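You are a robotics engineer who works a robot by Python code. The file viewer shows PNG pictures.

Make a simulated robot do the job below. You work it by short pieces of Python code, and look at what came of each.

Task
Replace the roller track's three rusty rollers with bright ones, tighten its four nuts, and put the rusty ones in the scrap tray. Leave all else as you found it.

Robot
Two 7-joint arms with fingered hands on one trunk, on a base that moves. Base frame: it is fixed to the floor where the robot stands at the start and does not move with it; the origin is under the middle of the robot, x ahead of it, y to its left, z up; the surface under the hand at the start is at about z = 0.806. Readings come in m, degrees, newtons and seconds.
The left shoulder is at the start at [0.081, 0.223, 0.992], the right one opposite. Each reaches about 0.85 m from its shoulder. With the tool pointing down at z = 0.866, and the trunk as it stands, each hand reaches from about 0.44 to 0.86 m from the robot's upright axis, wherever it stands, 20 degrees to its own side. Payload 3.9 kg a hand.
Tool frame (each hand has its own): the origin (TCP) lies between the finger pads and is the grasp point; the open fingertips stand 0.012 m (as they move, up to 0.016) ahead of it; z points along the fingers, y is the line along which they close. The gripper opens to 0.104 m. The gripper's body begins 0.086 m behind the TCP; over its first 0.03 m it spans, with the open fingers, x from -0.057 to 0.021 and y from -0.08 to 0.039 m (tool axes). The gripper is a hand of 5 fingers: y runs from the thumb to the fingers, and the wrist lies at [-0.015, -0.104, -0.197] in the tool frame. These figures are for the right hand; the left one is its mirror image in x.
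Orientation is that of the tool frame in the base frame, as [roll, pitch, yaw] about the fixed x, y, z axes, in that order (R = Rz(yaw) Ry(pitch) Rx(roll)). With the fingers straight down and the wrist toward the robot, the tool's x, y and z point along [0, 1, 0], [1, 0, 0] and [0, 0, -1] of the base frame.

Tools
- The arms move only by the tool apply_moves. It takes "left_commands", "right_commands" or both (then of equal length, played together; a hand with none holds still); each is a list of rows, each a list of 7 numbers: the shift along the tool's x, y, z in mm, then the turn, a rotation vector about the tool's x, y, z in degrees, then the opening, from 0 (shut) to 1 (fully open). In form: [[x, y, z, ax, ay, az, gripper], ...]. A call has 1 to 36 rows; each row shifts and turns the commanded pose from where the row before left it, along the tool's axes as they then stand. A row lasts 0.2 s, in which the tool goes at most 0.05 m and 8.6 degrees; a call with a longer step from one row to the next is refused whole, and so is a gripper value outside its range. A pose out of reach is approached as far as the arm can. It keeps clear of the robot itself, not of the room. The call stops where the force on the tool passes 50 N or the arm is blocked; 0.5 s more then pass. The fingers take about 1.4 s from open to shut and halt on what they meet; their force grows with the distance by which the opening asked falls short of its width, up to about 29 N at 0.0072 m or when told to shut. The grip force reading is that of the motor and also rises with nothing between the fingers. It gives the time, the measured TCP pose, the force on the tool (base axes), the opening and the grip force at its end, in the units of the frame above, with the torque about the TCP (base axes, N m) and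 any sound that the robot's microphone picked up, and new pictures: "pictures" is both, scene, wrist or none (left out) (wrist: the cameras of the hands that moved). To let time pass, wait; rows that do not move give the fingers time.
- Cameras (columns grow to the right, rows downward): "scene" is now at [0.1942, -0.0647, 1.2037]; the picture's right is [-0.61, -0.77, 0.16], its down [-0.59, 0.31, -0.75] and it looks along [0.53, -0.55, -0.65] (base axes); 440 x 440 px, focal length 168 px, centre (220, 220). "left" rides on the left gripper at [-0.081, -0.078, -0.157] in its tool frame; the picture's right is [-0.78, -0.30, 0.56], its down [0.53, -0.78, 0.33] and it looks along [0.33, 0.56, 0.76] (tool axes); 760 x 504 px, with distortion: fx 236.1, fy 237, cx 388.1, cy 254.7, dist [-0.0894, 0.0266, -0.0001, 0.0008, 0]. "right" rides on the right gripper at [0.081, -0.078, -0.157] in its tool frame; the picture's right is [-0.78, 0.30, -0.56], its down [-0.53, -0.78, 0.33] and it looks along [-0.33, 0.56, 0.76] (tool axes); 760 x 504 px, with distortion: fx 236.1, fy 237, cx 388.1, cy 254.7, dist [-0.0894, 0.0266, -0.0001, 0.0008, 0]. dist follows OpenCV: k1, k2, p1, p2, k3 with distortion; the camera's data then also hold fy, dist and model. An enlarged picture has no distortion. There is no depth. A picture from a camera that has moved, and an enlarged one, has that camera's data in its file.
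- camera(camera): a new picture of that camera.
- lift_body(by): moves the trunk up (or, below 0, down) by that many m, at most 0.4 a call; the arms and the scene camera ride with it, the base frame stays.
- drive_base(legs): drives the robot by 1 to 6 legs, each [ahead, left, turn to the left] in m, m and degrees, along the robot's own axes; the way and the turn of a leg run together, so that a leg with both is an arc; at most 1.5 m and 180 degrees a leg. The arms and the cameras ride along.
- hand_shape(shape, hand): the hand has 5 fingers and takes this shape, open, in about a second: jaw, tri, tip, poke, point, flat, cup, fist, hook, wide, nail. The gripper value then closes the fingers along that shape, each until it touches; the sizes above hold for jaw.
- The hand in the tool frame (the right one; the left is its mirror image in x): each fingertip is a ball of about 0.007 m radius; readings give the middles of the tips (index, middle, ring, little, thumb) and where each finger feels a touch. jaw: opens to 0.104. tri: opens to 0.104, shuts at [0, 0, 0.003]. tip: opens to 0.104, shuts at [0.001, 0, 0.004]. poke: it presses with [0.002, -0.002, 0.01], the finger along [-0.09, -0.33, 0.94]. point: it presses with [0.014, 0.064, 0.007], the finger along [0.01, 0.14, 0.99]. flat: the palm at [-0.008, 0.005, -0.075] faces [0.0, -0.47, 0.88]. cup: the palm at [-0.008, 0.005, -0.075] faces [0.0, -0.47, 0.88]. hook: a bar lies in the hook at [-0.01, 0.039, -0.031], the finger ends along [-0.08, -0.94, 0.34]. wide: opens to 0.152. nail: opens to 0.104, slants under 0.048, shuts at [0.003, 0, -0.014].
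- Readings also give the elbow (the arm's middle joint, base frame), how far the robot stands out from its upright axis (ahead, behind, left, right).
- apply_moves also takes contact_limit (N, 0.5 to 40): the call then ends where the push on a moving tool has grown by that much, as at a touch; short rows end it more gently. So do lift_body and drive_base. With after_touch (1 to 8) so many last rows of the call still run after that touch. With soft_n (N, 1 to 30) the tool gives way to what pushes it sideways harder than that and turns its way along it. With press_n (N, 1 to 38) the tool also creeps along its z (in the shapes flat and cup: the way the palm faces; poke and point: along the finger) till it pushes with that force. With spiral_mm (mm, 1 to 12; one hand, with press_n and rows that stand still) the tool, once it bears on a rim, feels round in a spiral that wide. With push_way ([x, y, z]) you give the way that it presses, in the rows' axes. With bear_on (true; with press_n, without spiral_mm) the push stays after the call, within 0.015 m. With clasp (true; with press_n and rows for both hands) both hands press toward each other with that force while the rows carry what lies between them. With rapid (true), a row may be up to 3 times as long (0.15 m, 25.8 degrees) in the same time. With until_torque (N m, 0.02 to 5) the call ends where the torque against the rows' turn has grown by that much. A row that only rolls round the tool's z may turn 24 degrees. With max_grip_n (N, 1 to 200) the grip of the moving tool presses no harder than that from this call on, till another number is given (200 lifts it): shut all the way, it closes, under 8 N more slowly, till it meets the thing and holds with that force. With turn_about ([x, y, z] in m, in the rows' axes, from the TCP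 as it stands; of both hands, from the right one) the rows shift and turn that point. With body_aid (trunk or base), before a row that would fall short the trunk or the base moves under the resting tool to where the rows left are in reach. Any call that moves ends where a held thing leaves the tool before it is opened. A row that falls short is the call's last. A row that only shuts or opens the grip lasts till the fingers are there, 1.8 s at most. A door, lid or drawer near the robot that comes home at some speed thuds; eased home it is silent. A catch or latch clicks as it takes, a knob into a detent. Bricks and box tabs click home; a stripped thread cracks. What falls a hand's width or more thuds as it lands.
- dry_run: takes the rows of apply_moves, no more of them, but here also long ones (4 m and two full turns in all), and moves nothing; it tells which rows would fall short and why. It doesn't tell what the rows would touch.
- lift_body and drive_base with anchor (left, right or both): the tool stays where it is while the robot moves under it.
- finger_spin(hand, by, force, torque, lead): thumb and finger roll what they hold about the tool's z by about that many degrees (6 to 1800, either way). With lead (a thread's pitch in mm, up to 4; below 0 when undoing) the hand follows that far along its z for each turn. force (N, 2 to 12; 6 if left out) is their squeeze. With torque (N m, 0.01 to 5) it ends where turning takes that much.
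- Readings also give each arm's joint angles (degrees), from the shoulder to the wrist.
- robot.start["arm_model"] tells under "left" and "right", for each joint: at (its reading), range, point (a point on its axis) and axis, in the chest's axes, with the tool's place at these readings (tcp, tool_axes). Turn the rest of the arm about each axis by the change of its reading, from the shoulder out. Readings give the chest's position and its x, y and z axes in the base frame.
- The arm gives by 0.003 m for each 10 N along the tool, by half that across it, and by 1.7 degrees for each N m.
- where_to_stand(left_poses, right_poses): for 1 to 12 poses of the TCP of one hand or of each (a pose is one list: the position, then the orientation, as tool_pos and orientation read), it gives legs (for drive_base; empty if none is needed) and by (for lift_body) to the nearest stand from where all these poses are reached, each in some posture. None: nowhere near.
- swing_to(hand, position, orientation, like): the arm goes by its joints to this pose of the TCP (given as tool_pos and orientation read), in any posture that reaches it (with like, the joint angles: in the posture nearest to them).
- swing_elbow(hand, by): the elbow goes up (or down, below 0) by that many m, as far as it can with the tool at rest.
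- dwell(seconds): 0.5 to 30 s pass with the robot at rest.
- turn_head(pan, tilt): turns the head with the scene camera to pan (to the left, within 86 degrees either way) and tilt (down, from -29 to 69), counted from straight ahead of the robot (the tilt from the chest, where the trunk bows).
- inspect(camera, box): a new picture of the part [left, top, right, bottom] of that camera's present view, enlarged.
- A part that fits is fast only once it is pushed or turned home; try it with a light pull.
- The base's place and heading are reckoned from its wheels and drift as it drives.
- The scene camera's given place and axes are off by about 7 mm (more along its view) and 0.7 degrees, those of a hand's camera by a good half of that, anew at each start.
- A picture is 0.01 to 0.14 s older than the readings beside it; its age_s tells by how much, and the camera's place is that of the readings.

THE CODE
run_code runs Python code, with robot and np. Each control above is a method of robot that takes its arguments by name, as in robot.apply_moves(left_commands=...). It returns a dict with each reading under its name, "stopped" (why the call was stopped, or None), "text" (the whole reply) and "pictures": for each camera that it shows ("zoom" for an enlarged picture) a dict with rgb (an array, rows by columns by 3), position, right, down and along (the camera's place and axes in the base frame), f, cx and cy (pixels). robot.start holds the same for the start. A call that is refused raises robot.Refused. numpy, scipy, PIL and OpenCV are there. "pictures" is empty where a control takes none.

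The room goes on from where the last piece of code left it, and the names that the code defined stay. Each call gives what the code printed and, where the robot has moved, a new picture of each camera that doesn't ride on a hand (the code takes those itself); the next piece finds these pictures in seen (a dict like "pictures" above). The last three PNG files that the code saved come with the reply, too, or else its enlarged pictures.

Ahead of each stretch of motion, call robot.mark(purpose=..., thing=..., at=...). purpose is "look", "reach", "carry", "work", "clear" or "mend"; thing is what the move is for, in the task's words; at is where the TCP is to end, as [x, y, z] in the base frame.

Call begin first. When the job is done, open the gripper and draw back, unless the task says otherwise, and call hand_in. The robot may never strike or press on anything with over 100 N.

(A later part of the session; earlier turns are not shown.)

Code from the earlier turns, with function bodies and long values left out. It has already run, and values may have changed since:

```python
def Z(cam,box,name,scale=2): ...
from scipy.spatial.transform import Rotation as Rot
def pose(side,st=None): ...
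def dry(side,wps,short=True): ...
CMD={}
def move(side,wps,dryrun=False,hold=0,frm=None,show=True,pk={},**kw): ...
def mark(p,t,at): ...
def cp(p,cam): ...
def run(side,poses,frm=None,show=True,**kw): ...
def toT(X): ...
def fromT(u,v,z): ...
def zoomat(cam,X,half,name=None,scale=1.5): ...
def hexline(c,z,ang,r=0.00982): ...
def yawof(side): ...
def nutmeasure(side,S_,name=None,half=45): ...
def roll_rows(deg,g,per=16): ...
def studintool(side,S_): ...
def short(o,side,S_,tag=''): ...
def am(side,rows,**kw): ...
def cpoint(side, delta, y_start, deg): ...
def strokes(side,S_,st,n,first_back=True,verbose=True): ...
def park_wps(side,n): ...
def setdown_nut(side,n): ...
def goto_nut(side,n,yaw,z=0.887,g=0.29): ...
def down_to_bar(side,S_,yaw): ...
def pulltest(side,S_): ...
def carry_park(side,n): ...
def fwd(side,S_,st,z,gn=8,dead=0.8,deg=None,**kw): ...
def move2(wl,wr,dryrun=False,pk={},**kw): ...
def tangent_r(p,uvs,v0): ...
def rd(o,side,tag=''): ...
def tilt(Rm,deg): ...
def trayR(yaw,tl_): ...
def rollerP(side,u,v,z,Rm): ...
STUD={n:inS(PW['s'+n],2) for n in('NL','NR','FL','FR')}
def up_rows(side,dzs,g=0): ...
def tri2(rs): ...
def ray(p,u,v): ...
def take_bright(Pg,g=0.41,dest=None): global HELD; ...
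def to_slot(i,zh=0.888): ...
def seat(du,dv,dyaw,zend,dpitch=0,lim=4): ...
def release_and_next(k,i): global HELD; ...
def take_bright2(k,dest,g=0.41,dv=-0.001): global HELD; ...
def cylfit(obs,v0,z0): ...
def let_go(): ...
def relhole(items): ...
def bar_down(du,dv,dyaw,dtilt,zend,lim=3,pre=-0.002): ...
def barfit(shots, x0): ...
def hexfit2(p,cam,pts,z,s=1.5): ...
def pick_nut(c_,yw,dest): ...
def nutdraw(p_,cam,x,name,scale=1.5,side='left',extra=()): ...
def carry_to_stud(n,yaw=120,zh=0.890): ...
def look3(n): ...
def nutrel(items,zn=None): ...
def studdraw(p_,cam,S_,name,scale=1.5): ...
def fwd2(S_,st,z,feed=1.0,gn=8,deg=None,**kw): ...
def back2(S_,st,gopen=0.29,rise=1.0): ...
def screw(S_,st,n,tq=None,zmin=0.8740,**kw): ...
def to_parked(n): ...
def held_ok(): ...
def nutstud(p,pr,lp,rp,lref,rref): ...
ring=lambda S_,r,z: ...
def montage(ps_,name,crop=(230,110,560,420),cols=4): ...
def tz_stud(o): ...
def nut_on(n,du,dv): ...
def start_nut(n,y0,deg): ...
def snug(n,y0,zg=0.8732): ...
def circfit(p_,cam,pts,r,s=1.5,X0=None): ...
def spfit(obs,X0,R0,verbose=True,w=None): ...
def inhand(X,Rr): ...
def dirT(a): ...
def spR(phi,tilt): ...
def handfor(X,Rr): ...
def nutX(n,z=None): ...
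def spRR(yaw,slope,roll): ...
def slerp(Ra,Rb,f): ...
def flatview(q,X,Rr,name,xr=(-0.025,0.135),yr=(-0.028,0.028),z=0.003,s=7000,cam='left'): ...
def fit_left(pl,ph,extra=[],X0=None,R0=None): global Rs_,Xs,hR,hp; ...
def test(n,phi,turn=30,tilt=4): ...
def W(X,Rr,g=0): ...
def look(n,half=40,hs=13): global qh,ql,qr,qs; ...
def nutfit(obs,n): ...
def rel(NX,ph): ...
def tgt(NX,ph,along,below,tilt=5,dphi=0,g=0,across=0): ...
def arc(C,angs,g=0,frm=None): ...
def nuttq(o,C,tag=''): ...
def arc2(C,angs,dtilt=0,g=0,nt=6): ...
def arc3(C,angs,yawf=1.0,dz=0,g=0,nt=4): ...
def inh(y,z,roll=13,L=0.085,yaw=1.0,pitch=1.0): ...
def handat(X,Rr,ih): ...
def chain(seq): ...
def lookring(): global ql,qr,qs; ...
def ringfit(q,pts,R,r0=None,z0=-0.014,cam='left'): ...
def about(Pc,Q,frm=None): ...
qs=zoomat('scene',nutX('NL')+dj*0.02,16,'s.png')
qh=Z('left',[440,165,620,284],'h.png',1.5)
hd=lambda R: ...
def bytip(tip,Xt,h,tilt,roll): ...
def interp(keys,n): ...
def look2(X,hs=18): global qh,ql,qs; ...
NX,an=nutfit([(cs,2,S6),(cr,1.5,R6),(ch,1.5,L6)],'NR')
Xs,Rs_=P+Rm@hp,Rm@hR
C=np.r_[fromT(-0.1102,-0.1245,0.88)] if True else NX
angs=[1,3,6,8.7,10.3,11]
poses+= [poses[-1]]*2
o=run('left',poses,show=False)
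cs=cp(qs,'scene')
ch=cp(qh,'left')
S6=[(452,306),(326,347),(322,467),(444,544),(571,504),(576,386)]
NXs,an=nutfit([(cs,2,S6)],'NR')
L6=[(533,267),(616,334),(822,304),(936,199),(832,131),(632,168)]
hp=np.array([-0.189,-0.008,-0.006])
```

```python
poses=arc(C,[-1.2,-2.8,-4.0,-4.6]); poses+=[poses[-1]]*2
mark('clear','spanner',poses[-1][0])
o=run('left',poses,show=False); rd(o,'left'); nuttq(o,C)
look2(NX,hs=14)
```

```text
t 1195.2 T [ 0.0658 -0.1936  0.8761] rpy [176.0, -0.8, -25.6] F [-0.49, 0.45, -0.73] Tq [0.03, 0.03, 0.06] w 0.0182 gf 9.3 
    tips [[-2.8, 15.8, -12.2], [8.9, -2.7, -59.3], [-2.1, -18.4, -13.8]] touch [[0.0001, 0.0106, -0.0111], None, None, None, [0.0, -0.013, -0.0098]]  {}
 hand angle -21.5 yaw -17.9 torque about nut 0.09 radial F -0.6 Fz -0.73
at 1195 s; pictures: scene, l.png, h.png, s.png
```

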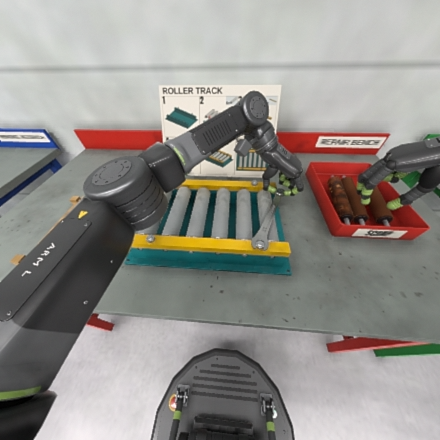

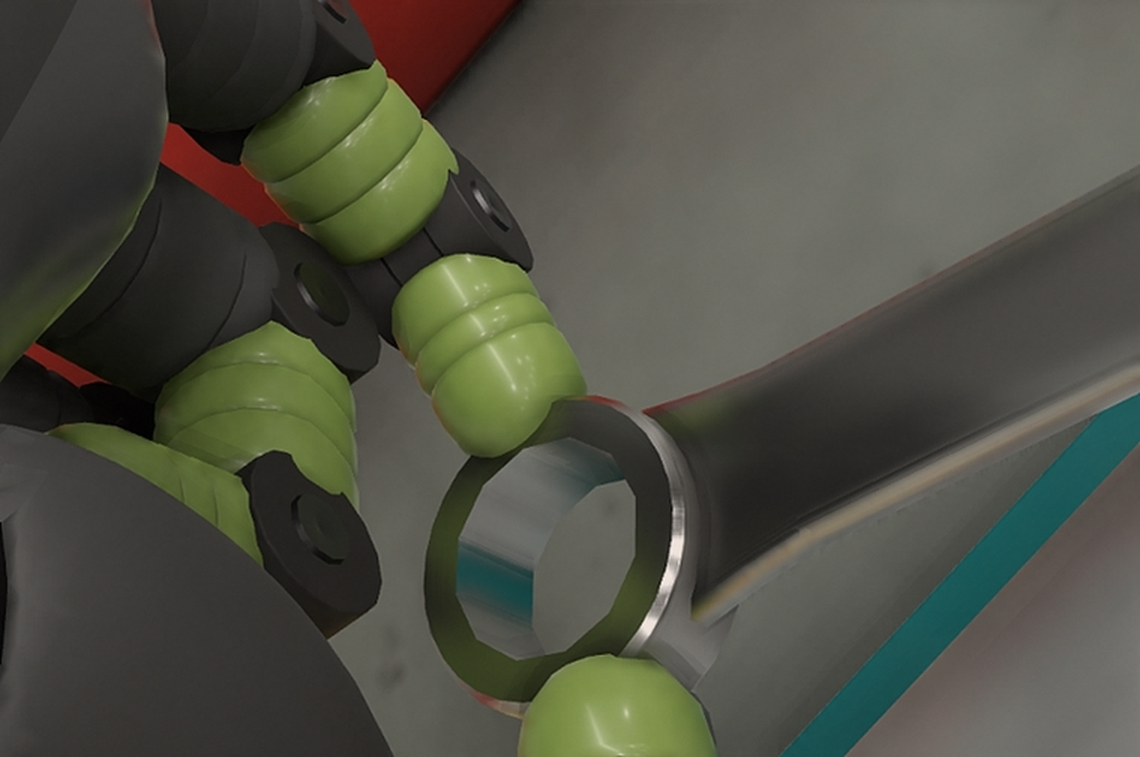

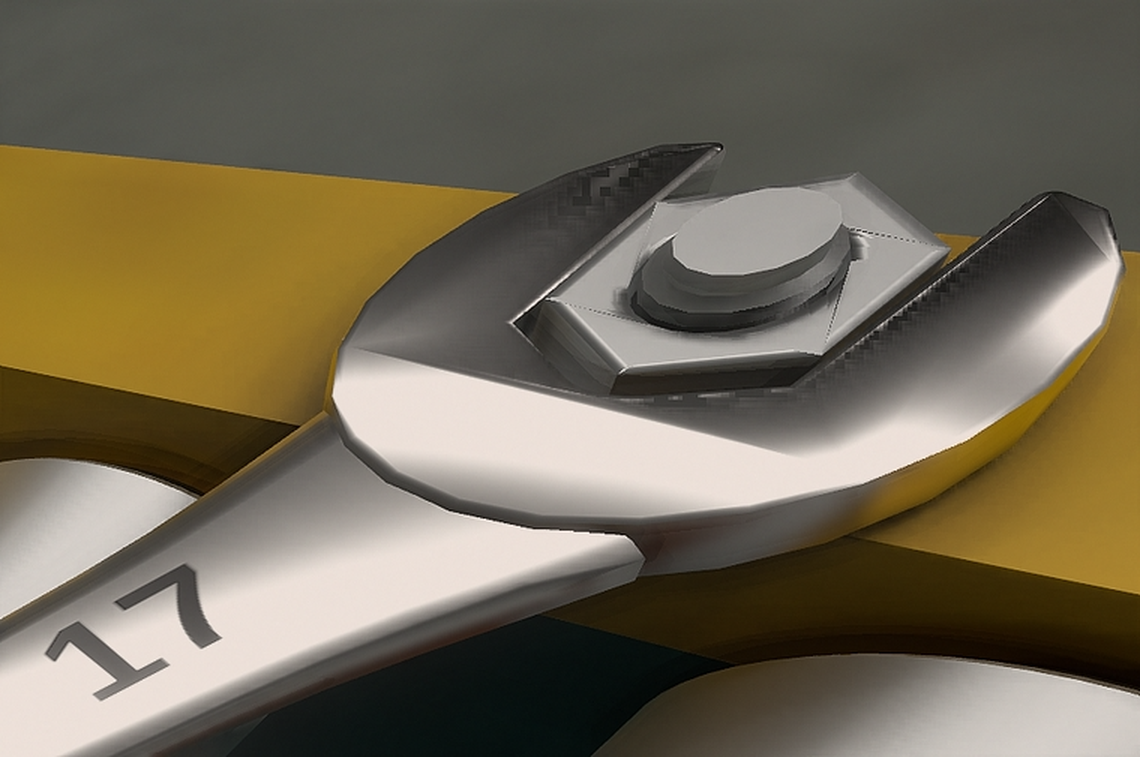

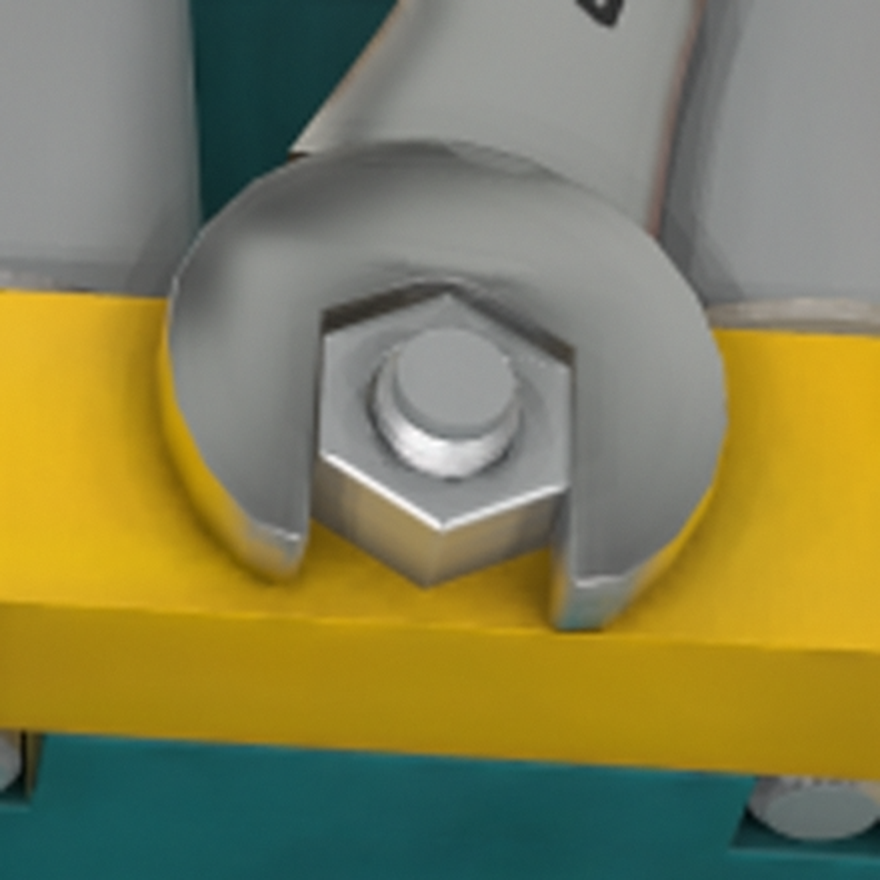

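```python
cs=cp(qs,'scene')
fit_left({'ring':(547,548)},{'tipA':(721,146),'inA':(511,323),'tipB':(1048,194),'7cor':(188,564),'7bot':(223,638),'1top':(69,625)},
 extra=[(cs,2,k,v) for k,v in {'tipA':(569,580),'inA':(575,350),'inB':(322,311),'tipB':(303,540)}.items()])
rel(NXs,an); h0=hd(Rs_); print(h0)
def byring(u,v,zj,h,zr,roll=0):
    return W(fromT(u,v,zj),spRR(h,np.degrees(np.arcsin((zr-zj)/0.1865)),roll))
J=toT(Xs); print(J, 'ring mid z', (Xs+Rs_@np.array([0.1865,0.0025,0]))[2], 'roll',np.degrees(np.arcsin(Rs_[2,1])))
keys=[byring(-0.076,-0.128,0.876,-10,0.903),byring(-0.070,-0.128,0.875,10,0.904),byring(-0.062,-0.122,0.876,35,0.897),byring(-0.048,-0.106,0.878,60,0.889),byring(-0.036,-0.083,0.8785,80,0.885)]
for k in keys: print(toT(k[0]))
P,Rm=pose('left')
print(dry('left',[(P+dirT(-7)*0.024+[0,0,0.004],Rm)]+[k[:2] for k in keys]))
```

```text
res mm [-0.25  0.28 -0.26 -0.11 -0.02 -0.28 -0.14 -0.5  -0.01 -0.19 -1.18  0.21  0.38  0.04 -0.38  0.45 -0.64  0.11 -0.59  0.32 -0.89  0.03]
JC [-0.1071 -0.1245  0.8805] in hand [-185.6233  -12.2427   -7.8894] roll -5.7 axis [ 0.997  0.073 -0.008] shank mid at grip [ 0.1797 -1.1422 -9.5442]
jaw ang 353.4 tilt 1.9 roll 1.2 | JC from nut: along 2.7 across 0.4 below nut top 5.5
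-22.008763521165925
[-0.1071 -0.1245  0.8805] ring mid z 0.885552798989247 roll 1.7159183185791687
[ 0.1066 -0.1598  0.8936]
[ 0.1123 -0.0954  0.8946]
[ 0.09   -0.0151  0.8876]
[0.0447 0.0554 0.8796]
[-0.0041  0.1004  0.8756]
every row is in reach
left fingertips at the last pose, as now bent (base frame): [[0.504, -0.475, 0.889], [0.484, -0.459, 0.933], [0.485, -0.443, 0.94], [0.487, -0.431, 0.945], [0.47, -0.466, 0.887]]
at 1195 s; pictures: scene
```

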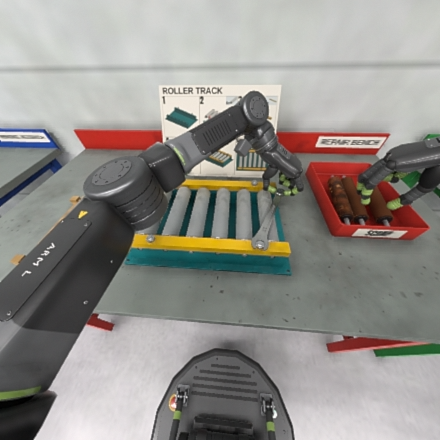

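```python
P,Rm=pose('left')
poses=[(P+dirT(-6.5)*d/1000+[0,0,0.004*d/20],Rm,0) for d in (1.5,4,7.5,11.5,15.5,18.5,20)]
mark('carry','spanner',poses[-1][0])
o=run('left',poses,show=False,contact_limit=3); rd(o,'left')
look2(NX+dirT(-6)*0.008,hs=16)
```

```text
t 1197.2 T [ 0.0871 -0.1965  0.8812] rpy [175.9, -0.9, -25.7] F [0.1, -1.4, -0.2] Tq [0.0, 0.0, 0.0] w 0.0182 gf 9.1 
    tips [[-2.8, 15.8, -12.2], [8.9, -2.7, -59.3], [-2.1, -18.4, -13.8]] touch [[0.0003, 0.0113, -0.0102], None, None, None, [0.0003, -0.0125, -0.0106]]  {}
at 1197 s; pictures: scene, l.png, h.png, s.png
```

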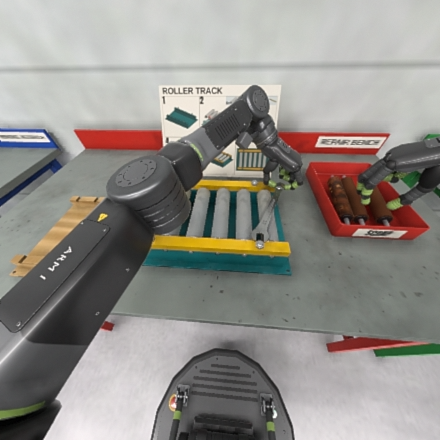

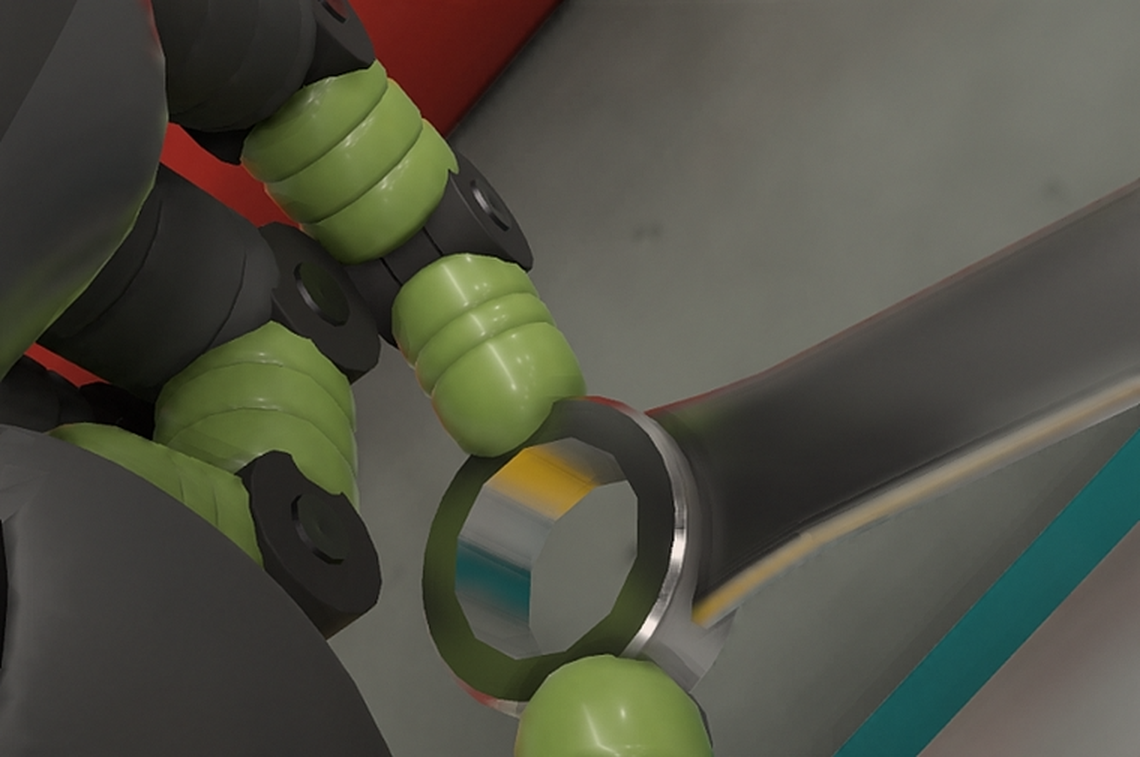

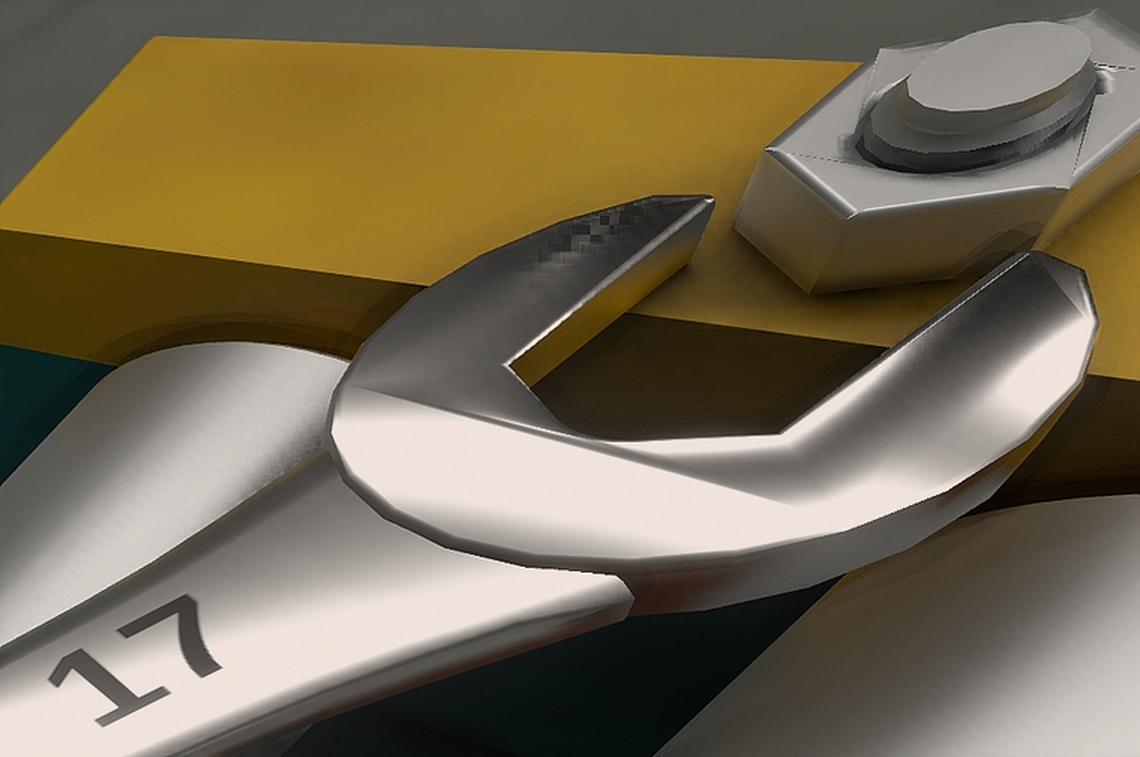

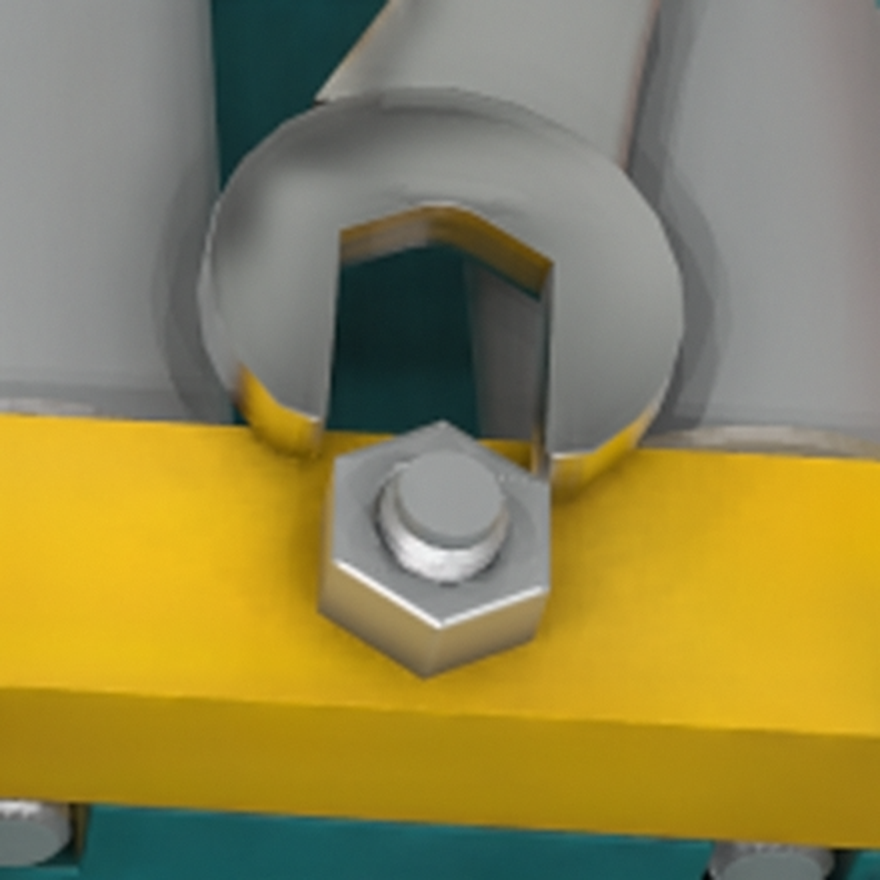

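```python
k0=byring(-0.080,-0.128,0.878,-19,0.899)
mark('carry','spanner',keys[-1][0])
o=move('left',[k0]+keys,show=False,pk=dict(step=0.016,astep=5,blend=0.02)); rd(o,'left')
P,Rm=pose('left')
look2(P+Rm@hp,hs=22)
```

```text
t 1203.2 T [-0.0066  0.1001  0.8755] rpy [174.5, -0.9, 76.6] F [-0.2, 0.2, -0.5] Tq [-0.04, 0.05, -0.02] w 0.0184 gf 9.3 
    tips [[-1.8, 16.1, -13.3], [8.9, -2.7, -59.3], [-2.1, -18.6, -15.8]] touch [[-0.0004, 0.0116, -0.0116], None, None, None, [0.0, -0.013, -0.0107]]  {}
at 1203 s; pictures: scene, l.png, h.png, s.png
```

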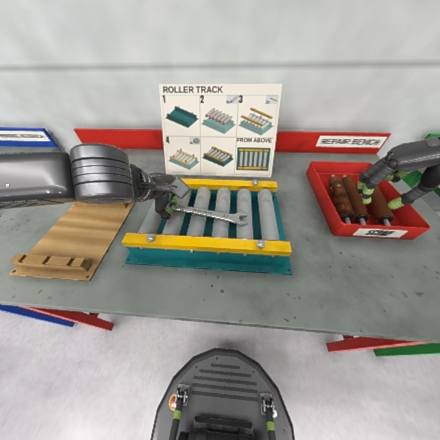

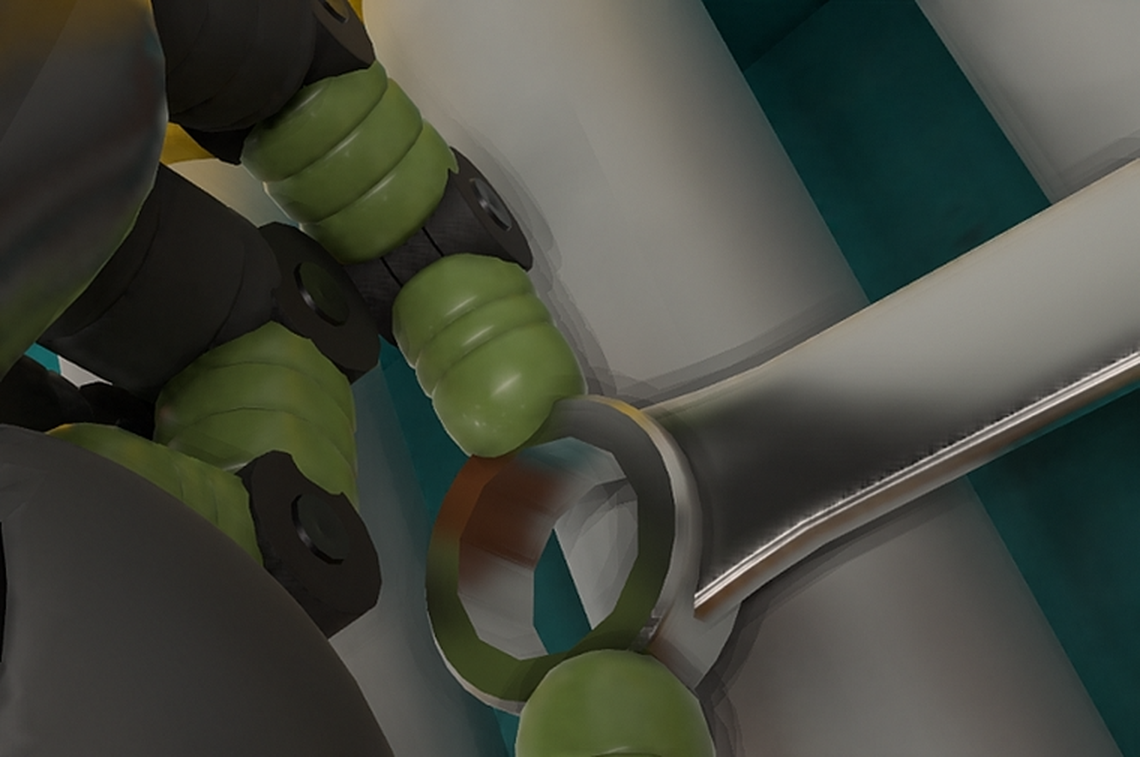

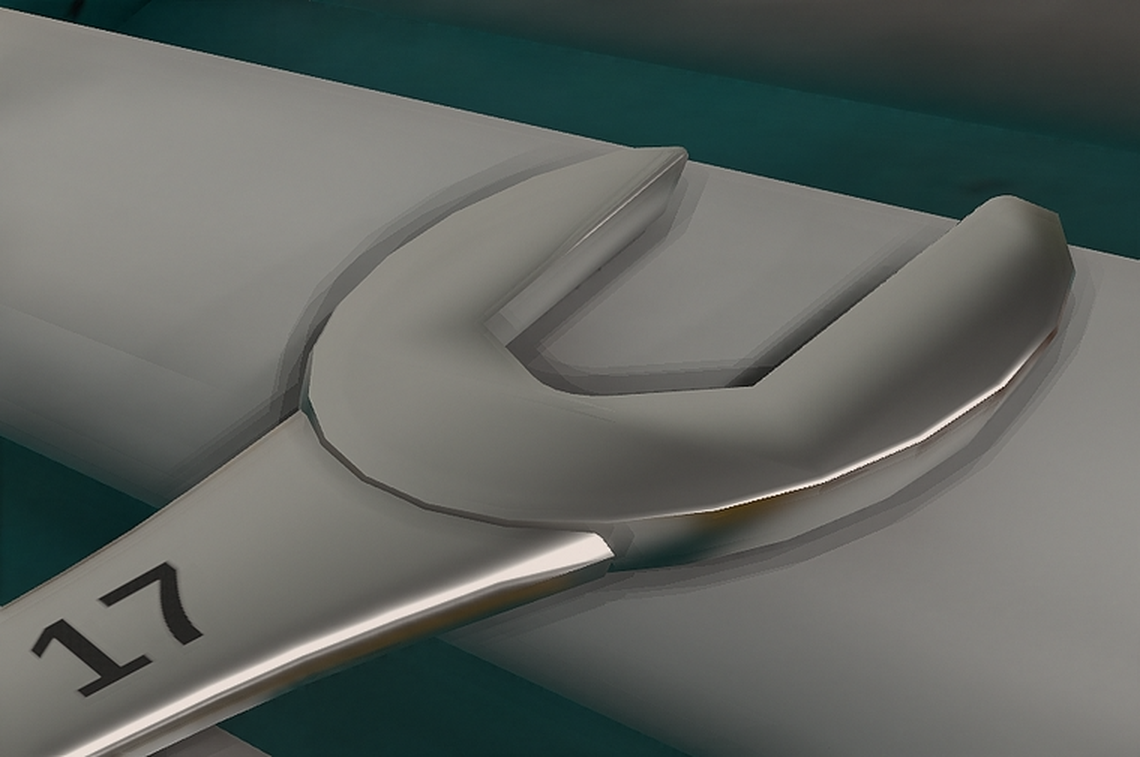

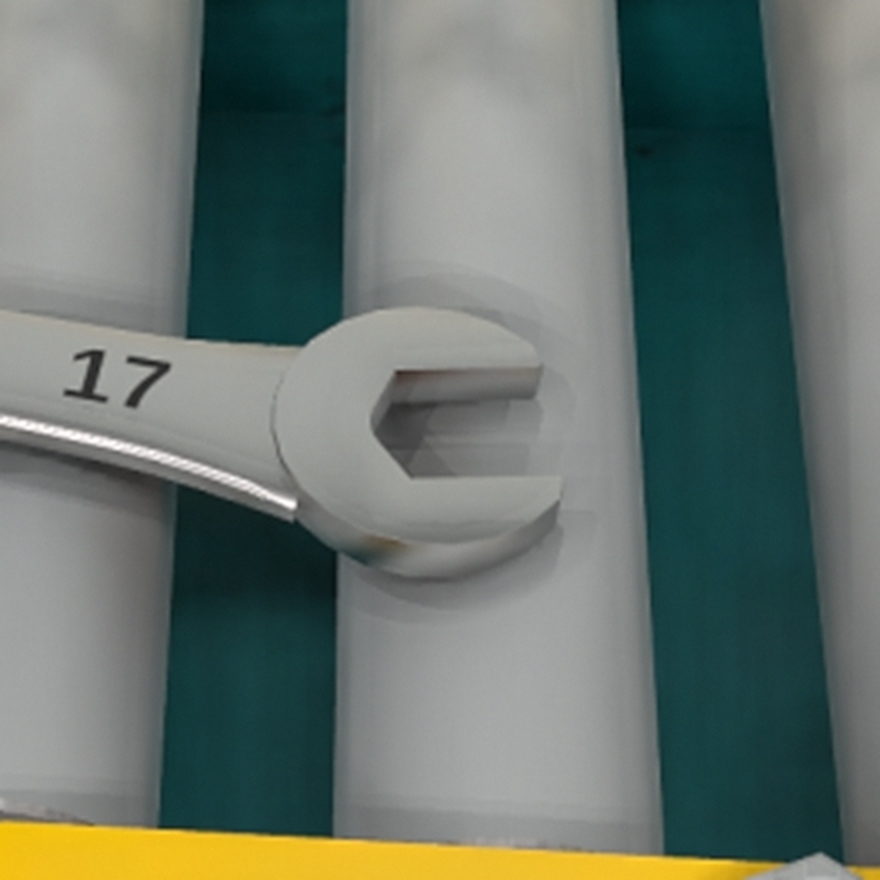

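```python
cs=cp(qs,'scene')
fit_left({'ring':(548,547)},{'tipA':(687,152),'inA':(484,322),'inB':(753,385),'tipB':(1003,196),'7cor':(170,562),'7bot':(203,636),'1top':(52,623)},
 extra=[(cs,2,k,v) for k,v in {'tipA':(541,366),'inA':(397,370),'inB':(411,476),'tipB':(560,478),'7cor':(170,360)}.items()])
print(hd(Rs_),toT(Xs+Rs_@np.array([0.085,0.0025,0])),toT(Xs+Rs_@np.array([0.1865,0.0025,0])))
P,Rm=pose('left')
mark('carry','spanner',P-[0,0,0.005])
o=am('left',up_rows('left',[-1.8,-1.5,-1.0,-0.8]),contact_limit=2); rd(o,'left','down')
mark('clear','spanner',P)
o=am('left',[[0,0,0,0,0,0,0.33]]); rd(o,'left','open')
ql=Z('left',[320,235,450,321],'l.png',1.5); qh=Z('left',[570,90,750,209],'h.png',1.5); qs=zoomat('scene',fromT(-0.02,0.0,0.88),50,'s.png')
```

```text
res mm [-0.92  0.45 -0.15 -0.43 -0.24  0.15  0.21 -0.2   0.45 -0.3  -0.53  0.12 -1.48  0.42  0.01  0.3   0.59  0.16  0.23  0.2   0.5   0.51  0.62  0.26
  0.63  0.88]
JC [-0.0359 -0.0854  0.8787] in hand [-187.3515  -10.217    -7.1362] roll -5.5 axis [ 0.998  0.065 -0.004] shank mid at grip [ 0.1616 -0.4396 -8.0957]
80.62982250998631 [-0.0246 -0.0011  0.8809] [-0.008   0.099   0.8835]
down t 1204.1 T [-0.0066  0.1001  0.8719] rpy [174.5, -0.8, 76.6] F [0.3, 0.4, 1.6] Tq [-0.05, 0.05, -0.03] w 0.0184 gf 8.5 
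    tips [[-2.0, 17.2, -13.4], [8.9, -2.7, -59.3], [-2.1, -18.6, -15.8]] touch [[-0.0017, 0.0121, -0.011], None, None, None, [0.0004, -0.0134, -0.0098]]  {}
open t 1205.7 T [-0.0069  0.1015  0.87  ] rpy [174.1, -1.1, 76.7] F [0.26, 0.05, 0.7] Tq [0.0, -0.01, 0.04] w 0.0351 gf 0.1 
    tips [[-1.8, 24.4, -12.8], [8.6, -4.1, -46.3], [-1.0, -25.9, -14.8]] touch None  {}
at 1206 s; pictures: scene, l.png, h.png, s.png
```

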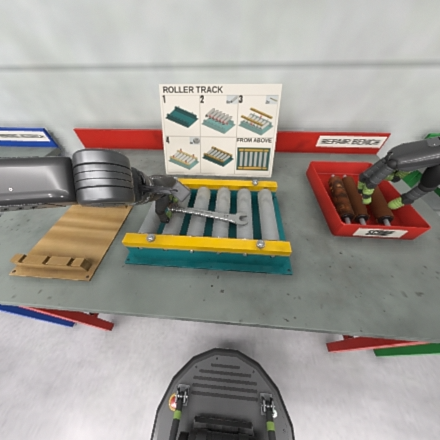

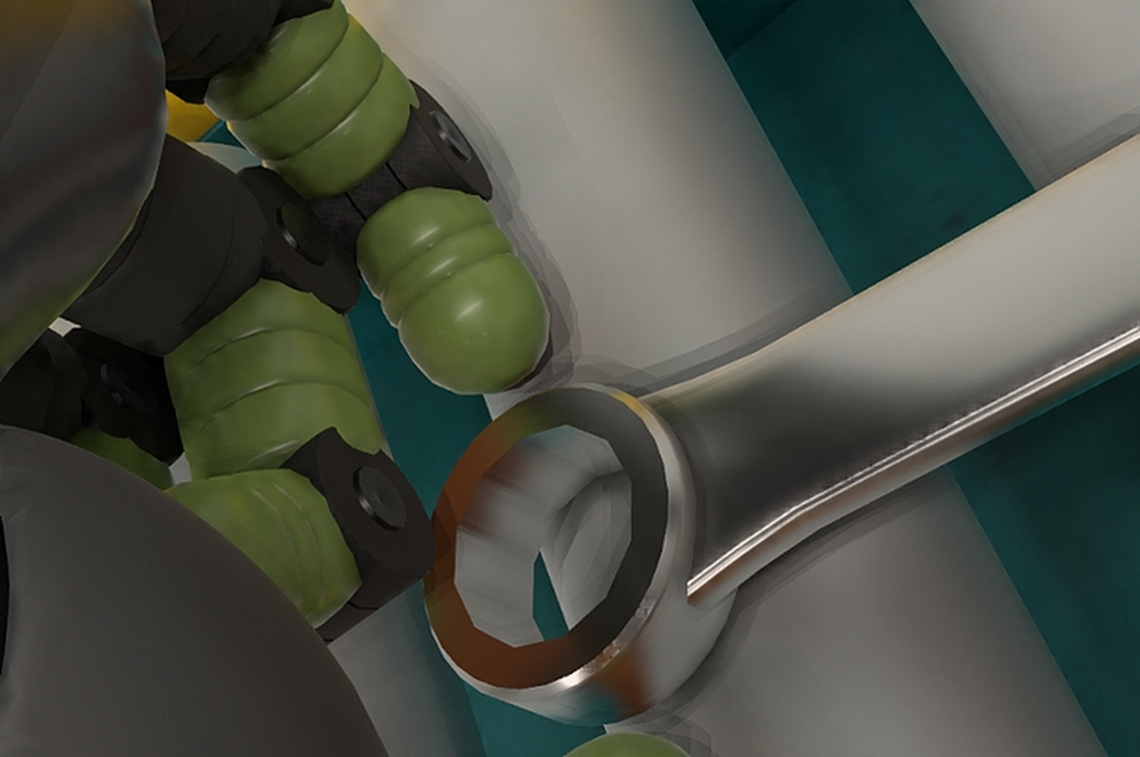

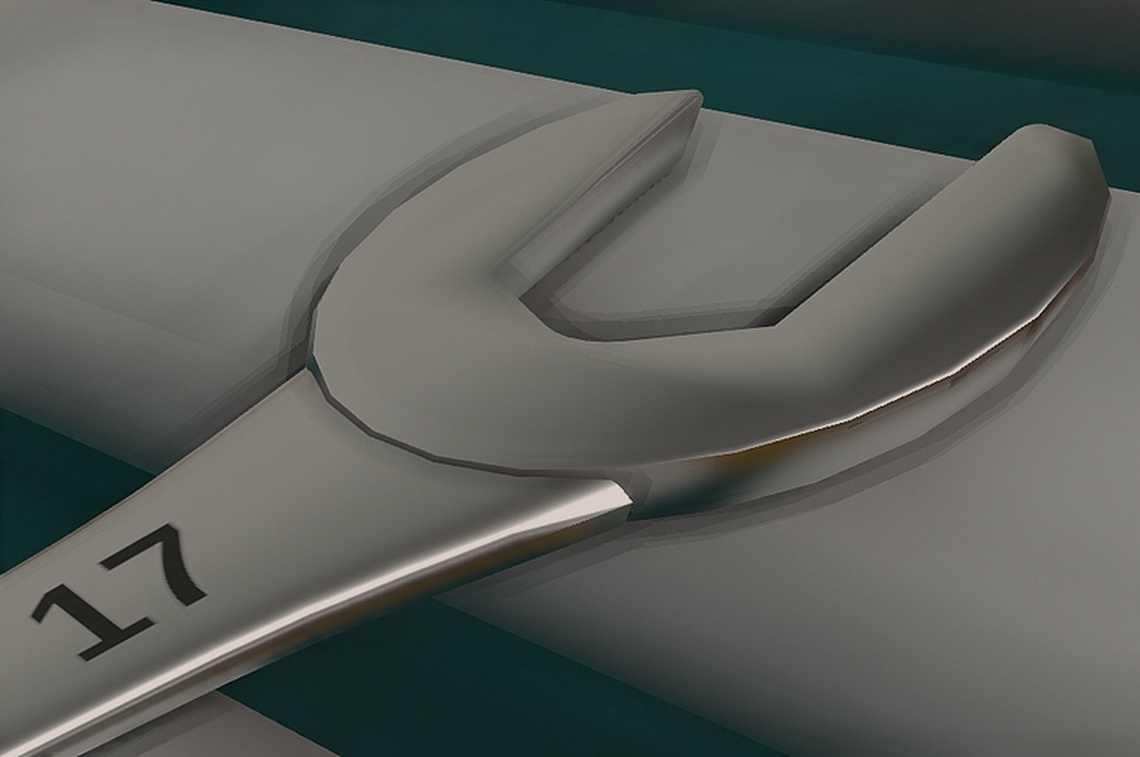

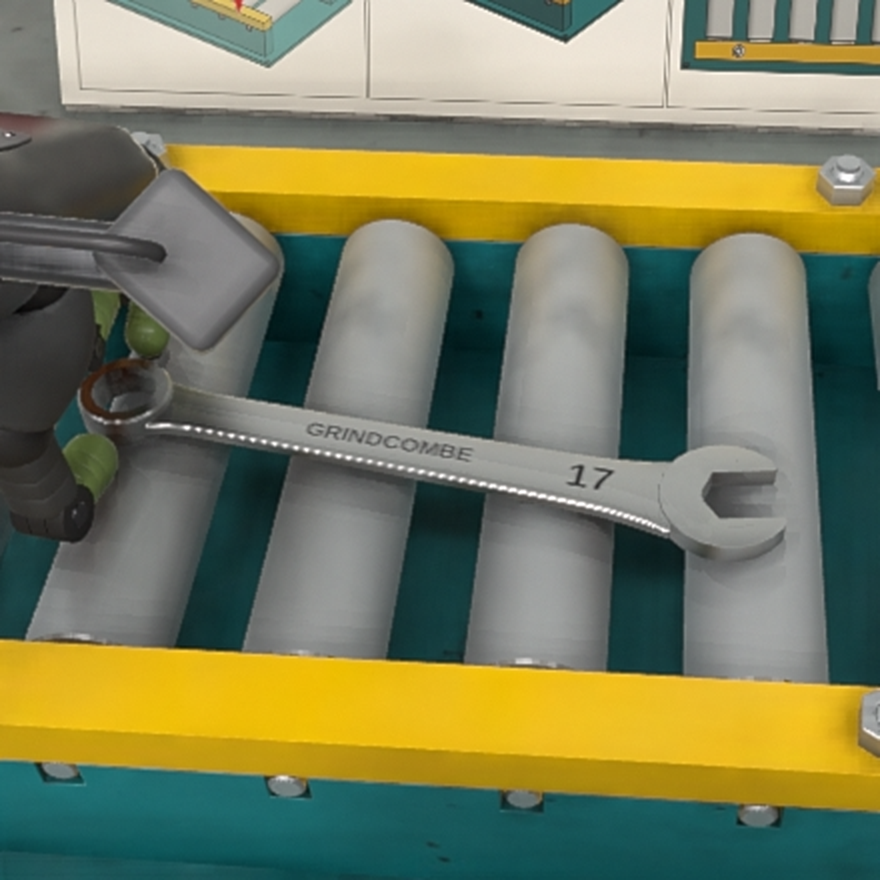

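```python
cs=cp(qs,'scene')
fit_left({'ring':(543,535)},{'tipA':(702,94),'inA':(494,273),'inB':(773,325),'tipB':(1032,124),'7cor':(172,523),'7bot':(207,596),'1top':(52,586)},
 extra=[(cs,2,k,v) for k,v in {'tipA':(777,470),'inA':(715,472),'inB':(722,517),'tipB':(785,518),'7cor':(614,470),'ring':(126,387)}.items()])
print(hd(Rs_),toT(Xs+Rs_@np.array([0.085,0.0025,0])),Rs_[2])
XL,RL=Xs.copy(),Rs_.copy()
NF=np.r_[STUD['FR'][:2],0.886]
qs2=zoomat('scene',NF,8,'s2.png'); qr=zoomat('right',NF,18,'r.png'); qh2=zoomat('left',NF,20,'h2.png')
```

```text
res mm [-1.4  -0.42 -0.22 -0.67 -0.46 -0.32  0.08 -0.57  0.47 -0.47 -0.7  -0.27 -1.82  0.02 -0.2   0.09  0.63  0.94 -0.09  0.98 -0.02  1.38  0.81  1.02
  0.72  1.13 -0.8   1.24]
JC [-0.036  -0.0862  0.8772] in hand [-189.4458   -9.6151  -11.9124] roll -7.4 axis [0.998 0.067 0.016] shank mid at grip [ 0.1708  0.5979 -9.1707]
80.53113890539862 [-0.0245 -0.002   0.8781] [0.01   0.0275 0.9996]
at 1206 s; pictures: s2.png, r.png, h2.png
```

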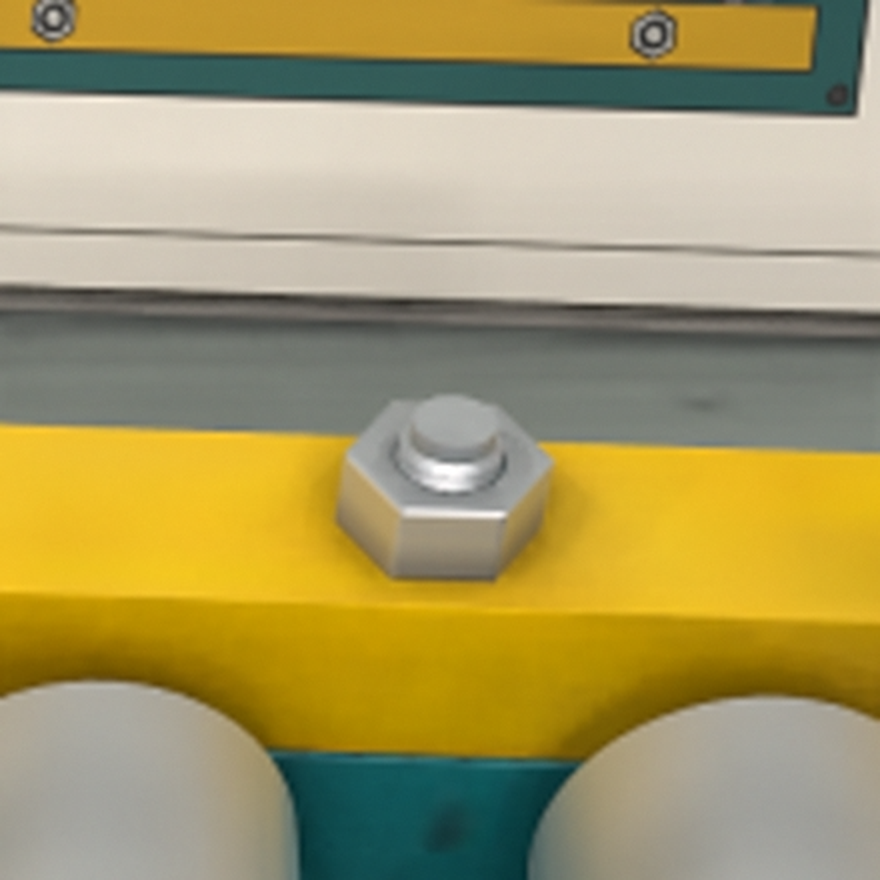

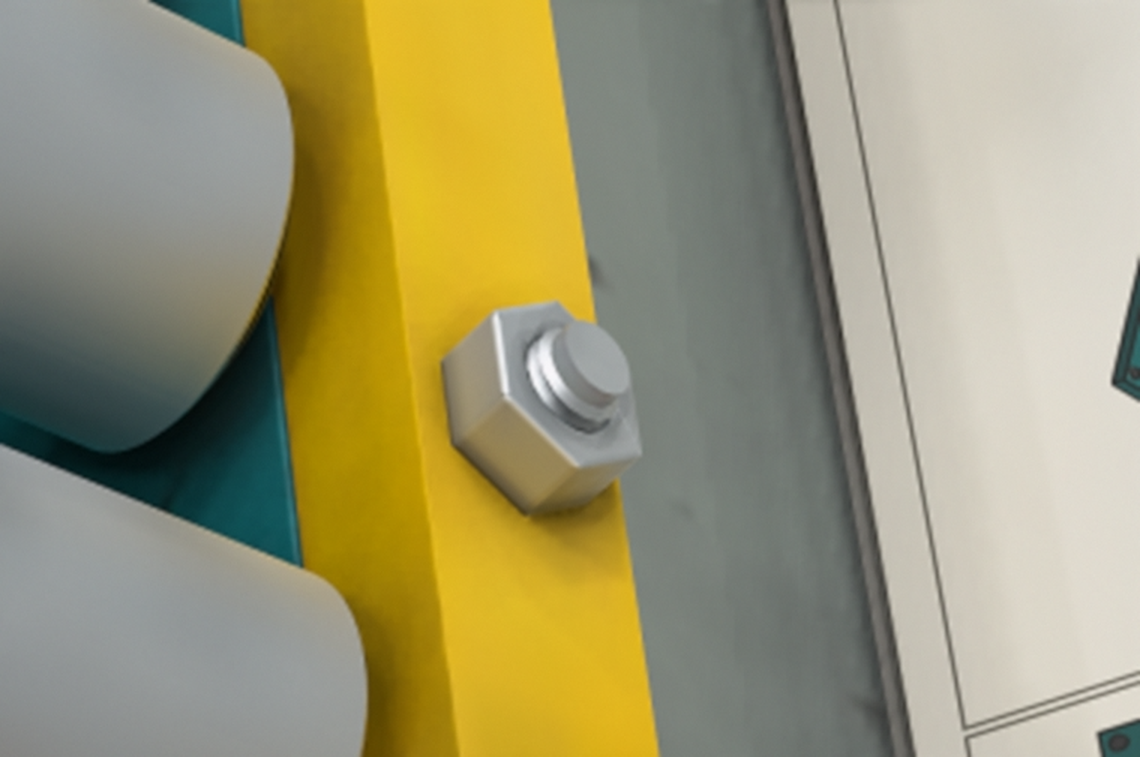

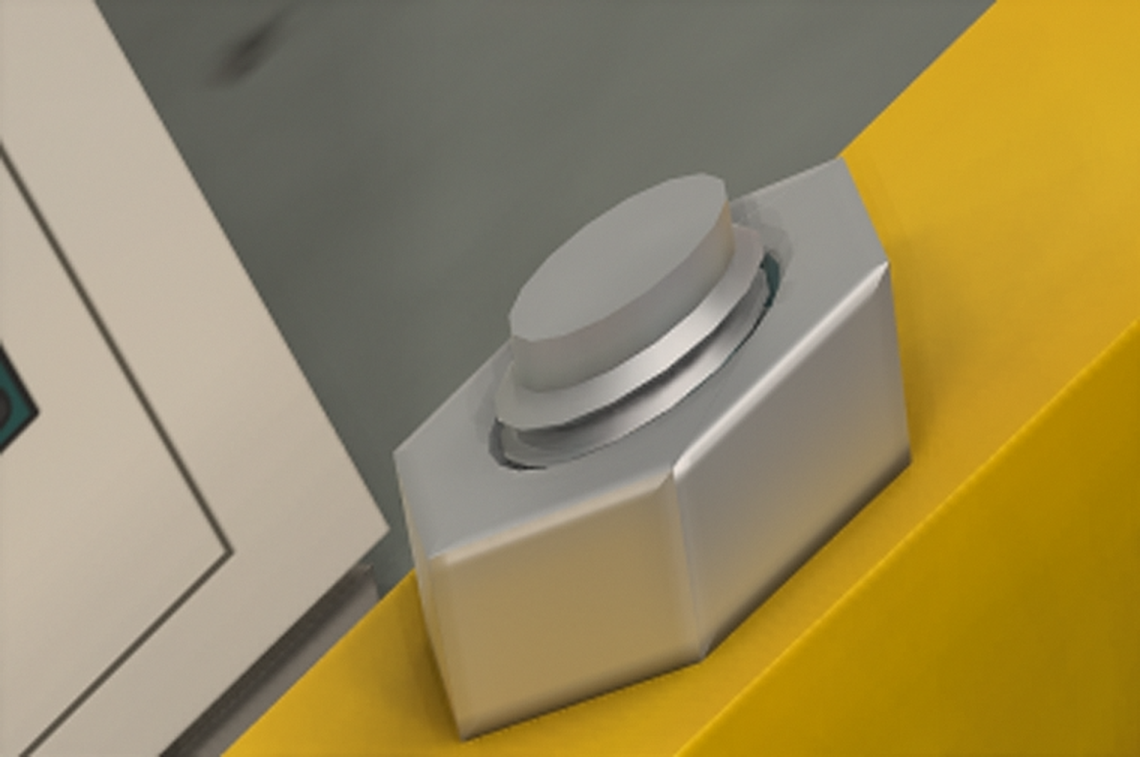

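```python
S6=[(392,400),(345,457),(400,512),(505,515),(553,461),None]
R6=[None,(556,301),(496,311),(505,396),(581,467),(641,454)]
L6=[(394,452),(432,559),(674,470),(888,263),(843,157),None]
NXF,anF=nutfit([(cp(qs2,'scene'),2,S6),(cp(qr,'right'),1.5,R6),(cp(qh2,'left'),1.5,L6)],'FR')
for ob in [(cp(qs2,'scene'),2,S6),(cp(qr,'right'),1.5,R6),(cp(qh2,'left'),1.5,L6)]: nutfit([ob],'FR')
# level pose of the lying spanner
XL=XL.copy(); XL[2]=0.8781; RL=spRR(80.5,0.65,0)
G=handat(XL,RL,inh(-1.2,-12,roll=0,L=0.0845)); print('grip',toT(G[0]),Rot.from_matrix(G[1]).as_euler('xyz',degrees=True))
PHF=anF+180
for rl in (13,20):
    ih=inh(-1.2,-12,roll=rl,L=0.0845)
    wp=[(G[0]+[0,0,0.012],G[1]),G,(G[0]+[0,0,0.04],G[1])]
    mid=handat(fromT(0.07,-0.12,0.92),spRR(138,3,0),ih); wp.append(mid)
    wp+=[handat(NXF+dirT(PHF)*a/1000+[0,0,dz],spR(PHF,5),ih) for a,dz in ((30,0.02),(23,-0.003),(0,-0.003))]
    print(rl,[toT(w[0]) for w in wp[-3:]],Rot.from_matrix(wp[-1][1]).as_euler('xyz',degrees=True))
    ihr=inh(-1,-11,roll=-4,L=0.1875,yaw=0,pitch=0)
    wp+=[handat(NXF-[0,0,0.005],spR(PHF-a,2.5),ihr) for a in (0,30,60,95)]
    NXL=np.r_[STUD['FL'][:2],0.886]
    wp+=[handat(fromT(0.1,0.0,0.881),spRR(140,4,0),ihr)]+[handat(NXL+dirT(208.5)*0.023-[0,0,0.005],spR(208.5,5),ihr)]+[handat(NXL-[0,0,0.005],spR(208.5-a,4),ihr) for a in (0,30,60,95)]
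    print(dry('left',wp))
```

```text
nut [ 0.1091 -0.1251  0.8859] ang 30.4 mod 30.4 r 9.72 rms 0.97
nut [ 0.1093 -0.1246  0.886 ] ang 29.9 mod 29.9 r 9.72 rms 0.11
nut [ 0.1113 -0.1237  0.886 ] ang 30.5 mod 30.5 r 9.7 rms 0.08
nut [ 0.1071 -0.1244  0.886 ] ang 29.9 mod 29.9 r 9.67 rms 0.06
grip [-0.0234 -0.0027  0.8671] [-179.9939    0.3499   73.7632]
13 [array([ 0.0022, -0.1663,  0.9011]), array([ 0.0082, -0.1627,  0.8781]), array([ 0.028 , -0.1511,  0.8781])] [-165.7552   -4.0978 -171.6076]
left hand would fall short: row 8, 9 (row 8: the arm would meet the robot's body; short by 0.098 m and 17.0 degrees; another posture of the arm reaches the last pose; with body_aid the robot looks for a place from which the rows are in reach)
left fingertips at the last pose, as now bent (base frame): [[0.629, -0.277, 0.895], [0.598, -0.268, 0.928], [0.595, -0.253, 0.938], [0.594, -0.241, 0.946], [0.578, -0.276, 0.894]]
20 [array([ 0.0025, -0.1677,  0.9015]), array([ 0.0086, -0.1641,  0.8785]), array([ 0.0284, -0.1525,  0.8785])] [-158.7631   -4.2512 -171.5283]
left hand would fall short: row 8, 9 (row 8: the arm would meet the robot's body; short by 0.056 m and 13.0 degrees; another posture of the arm reaches the last pose; with body_aid the robot looks for a place from which the rows are in reach)
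left fingertips at the last pose, as now bent (base frame): [[0.629, -0.277, 0.895], [0.598, -0.268, 0.928], [0.596, -0.253, 0.938], [0.594, -0.241, 0.946], [0.578, -0.276, 0.894]]
at 1206 s; pictures: scene
```

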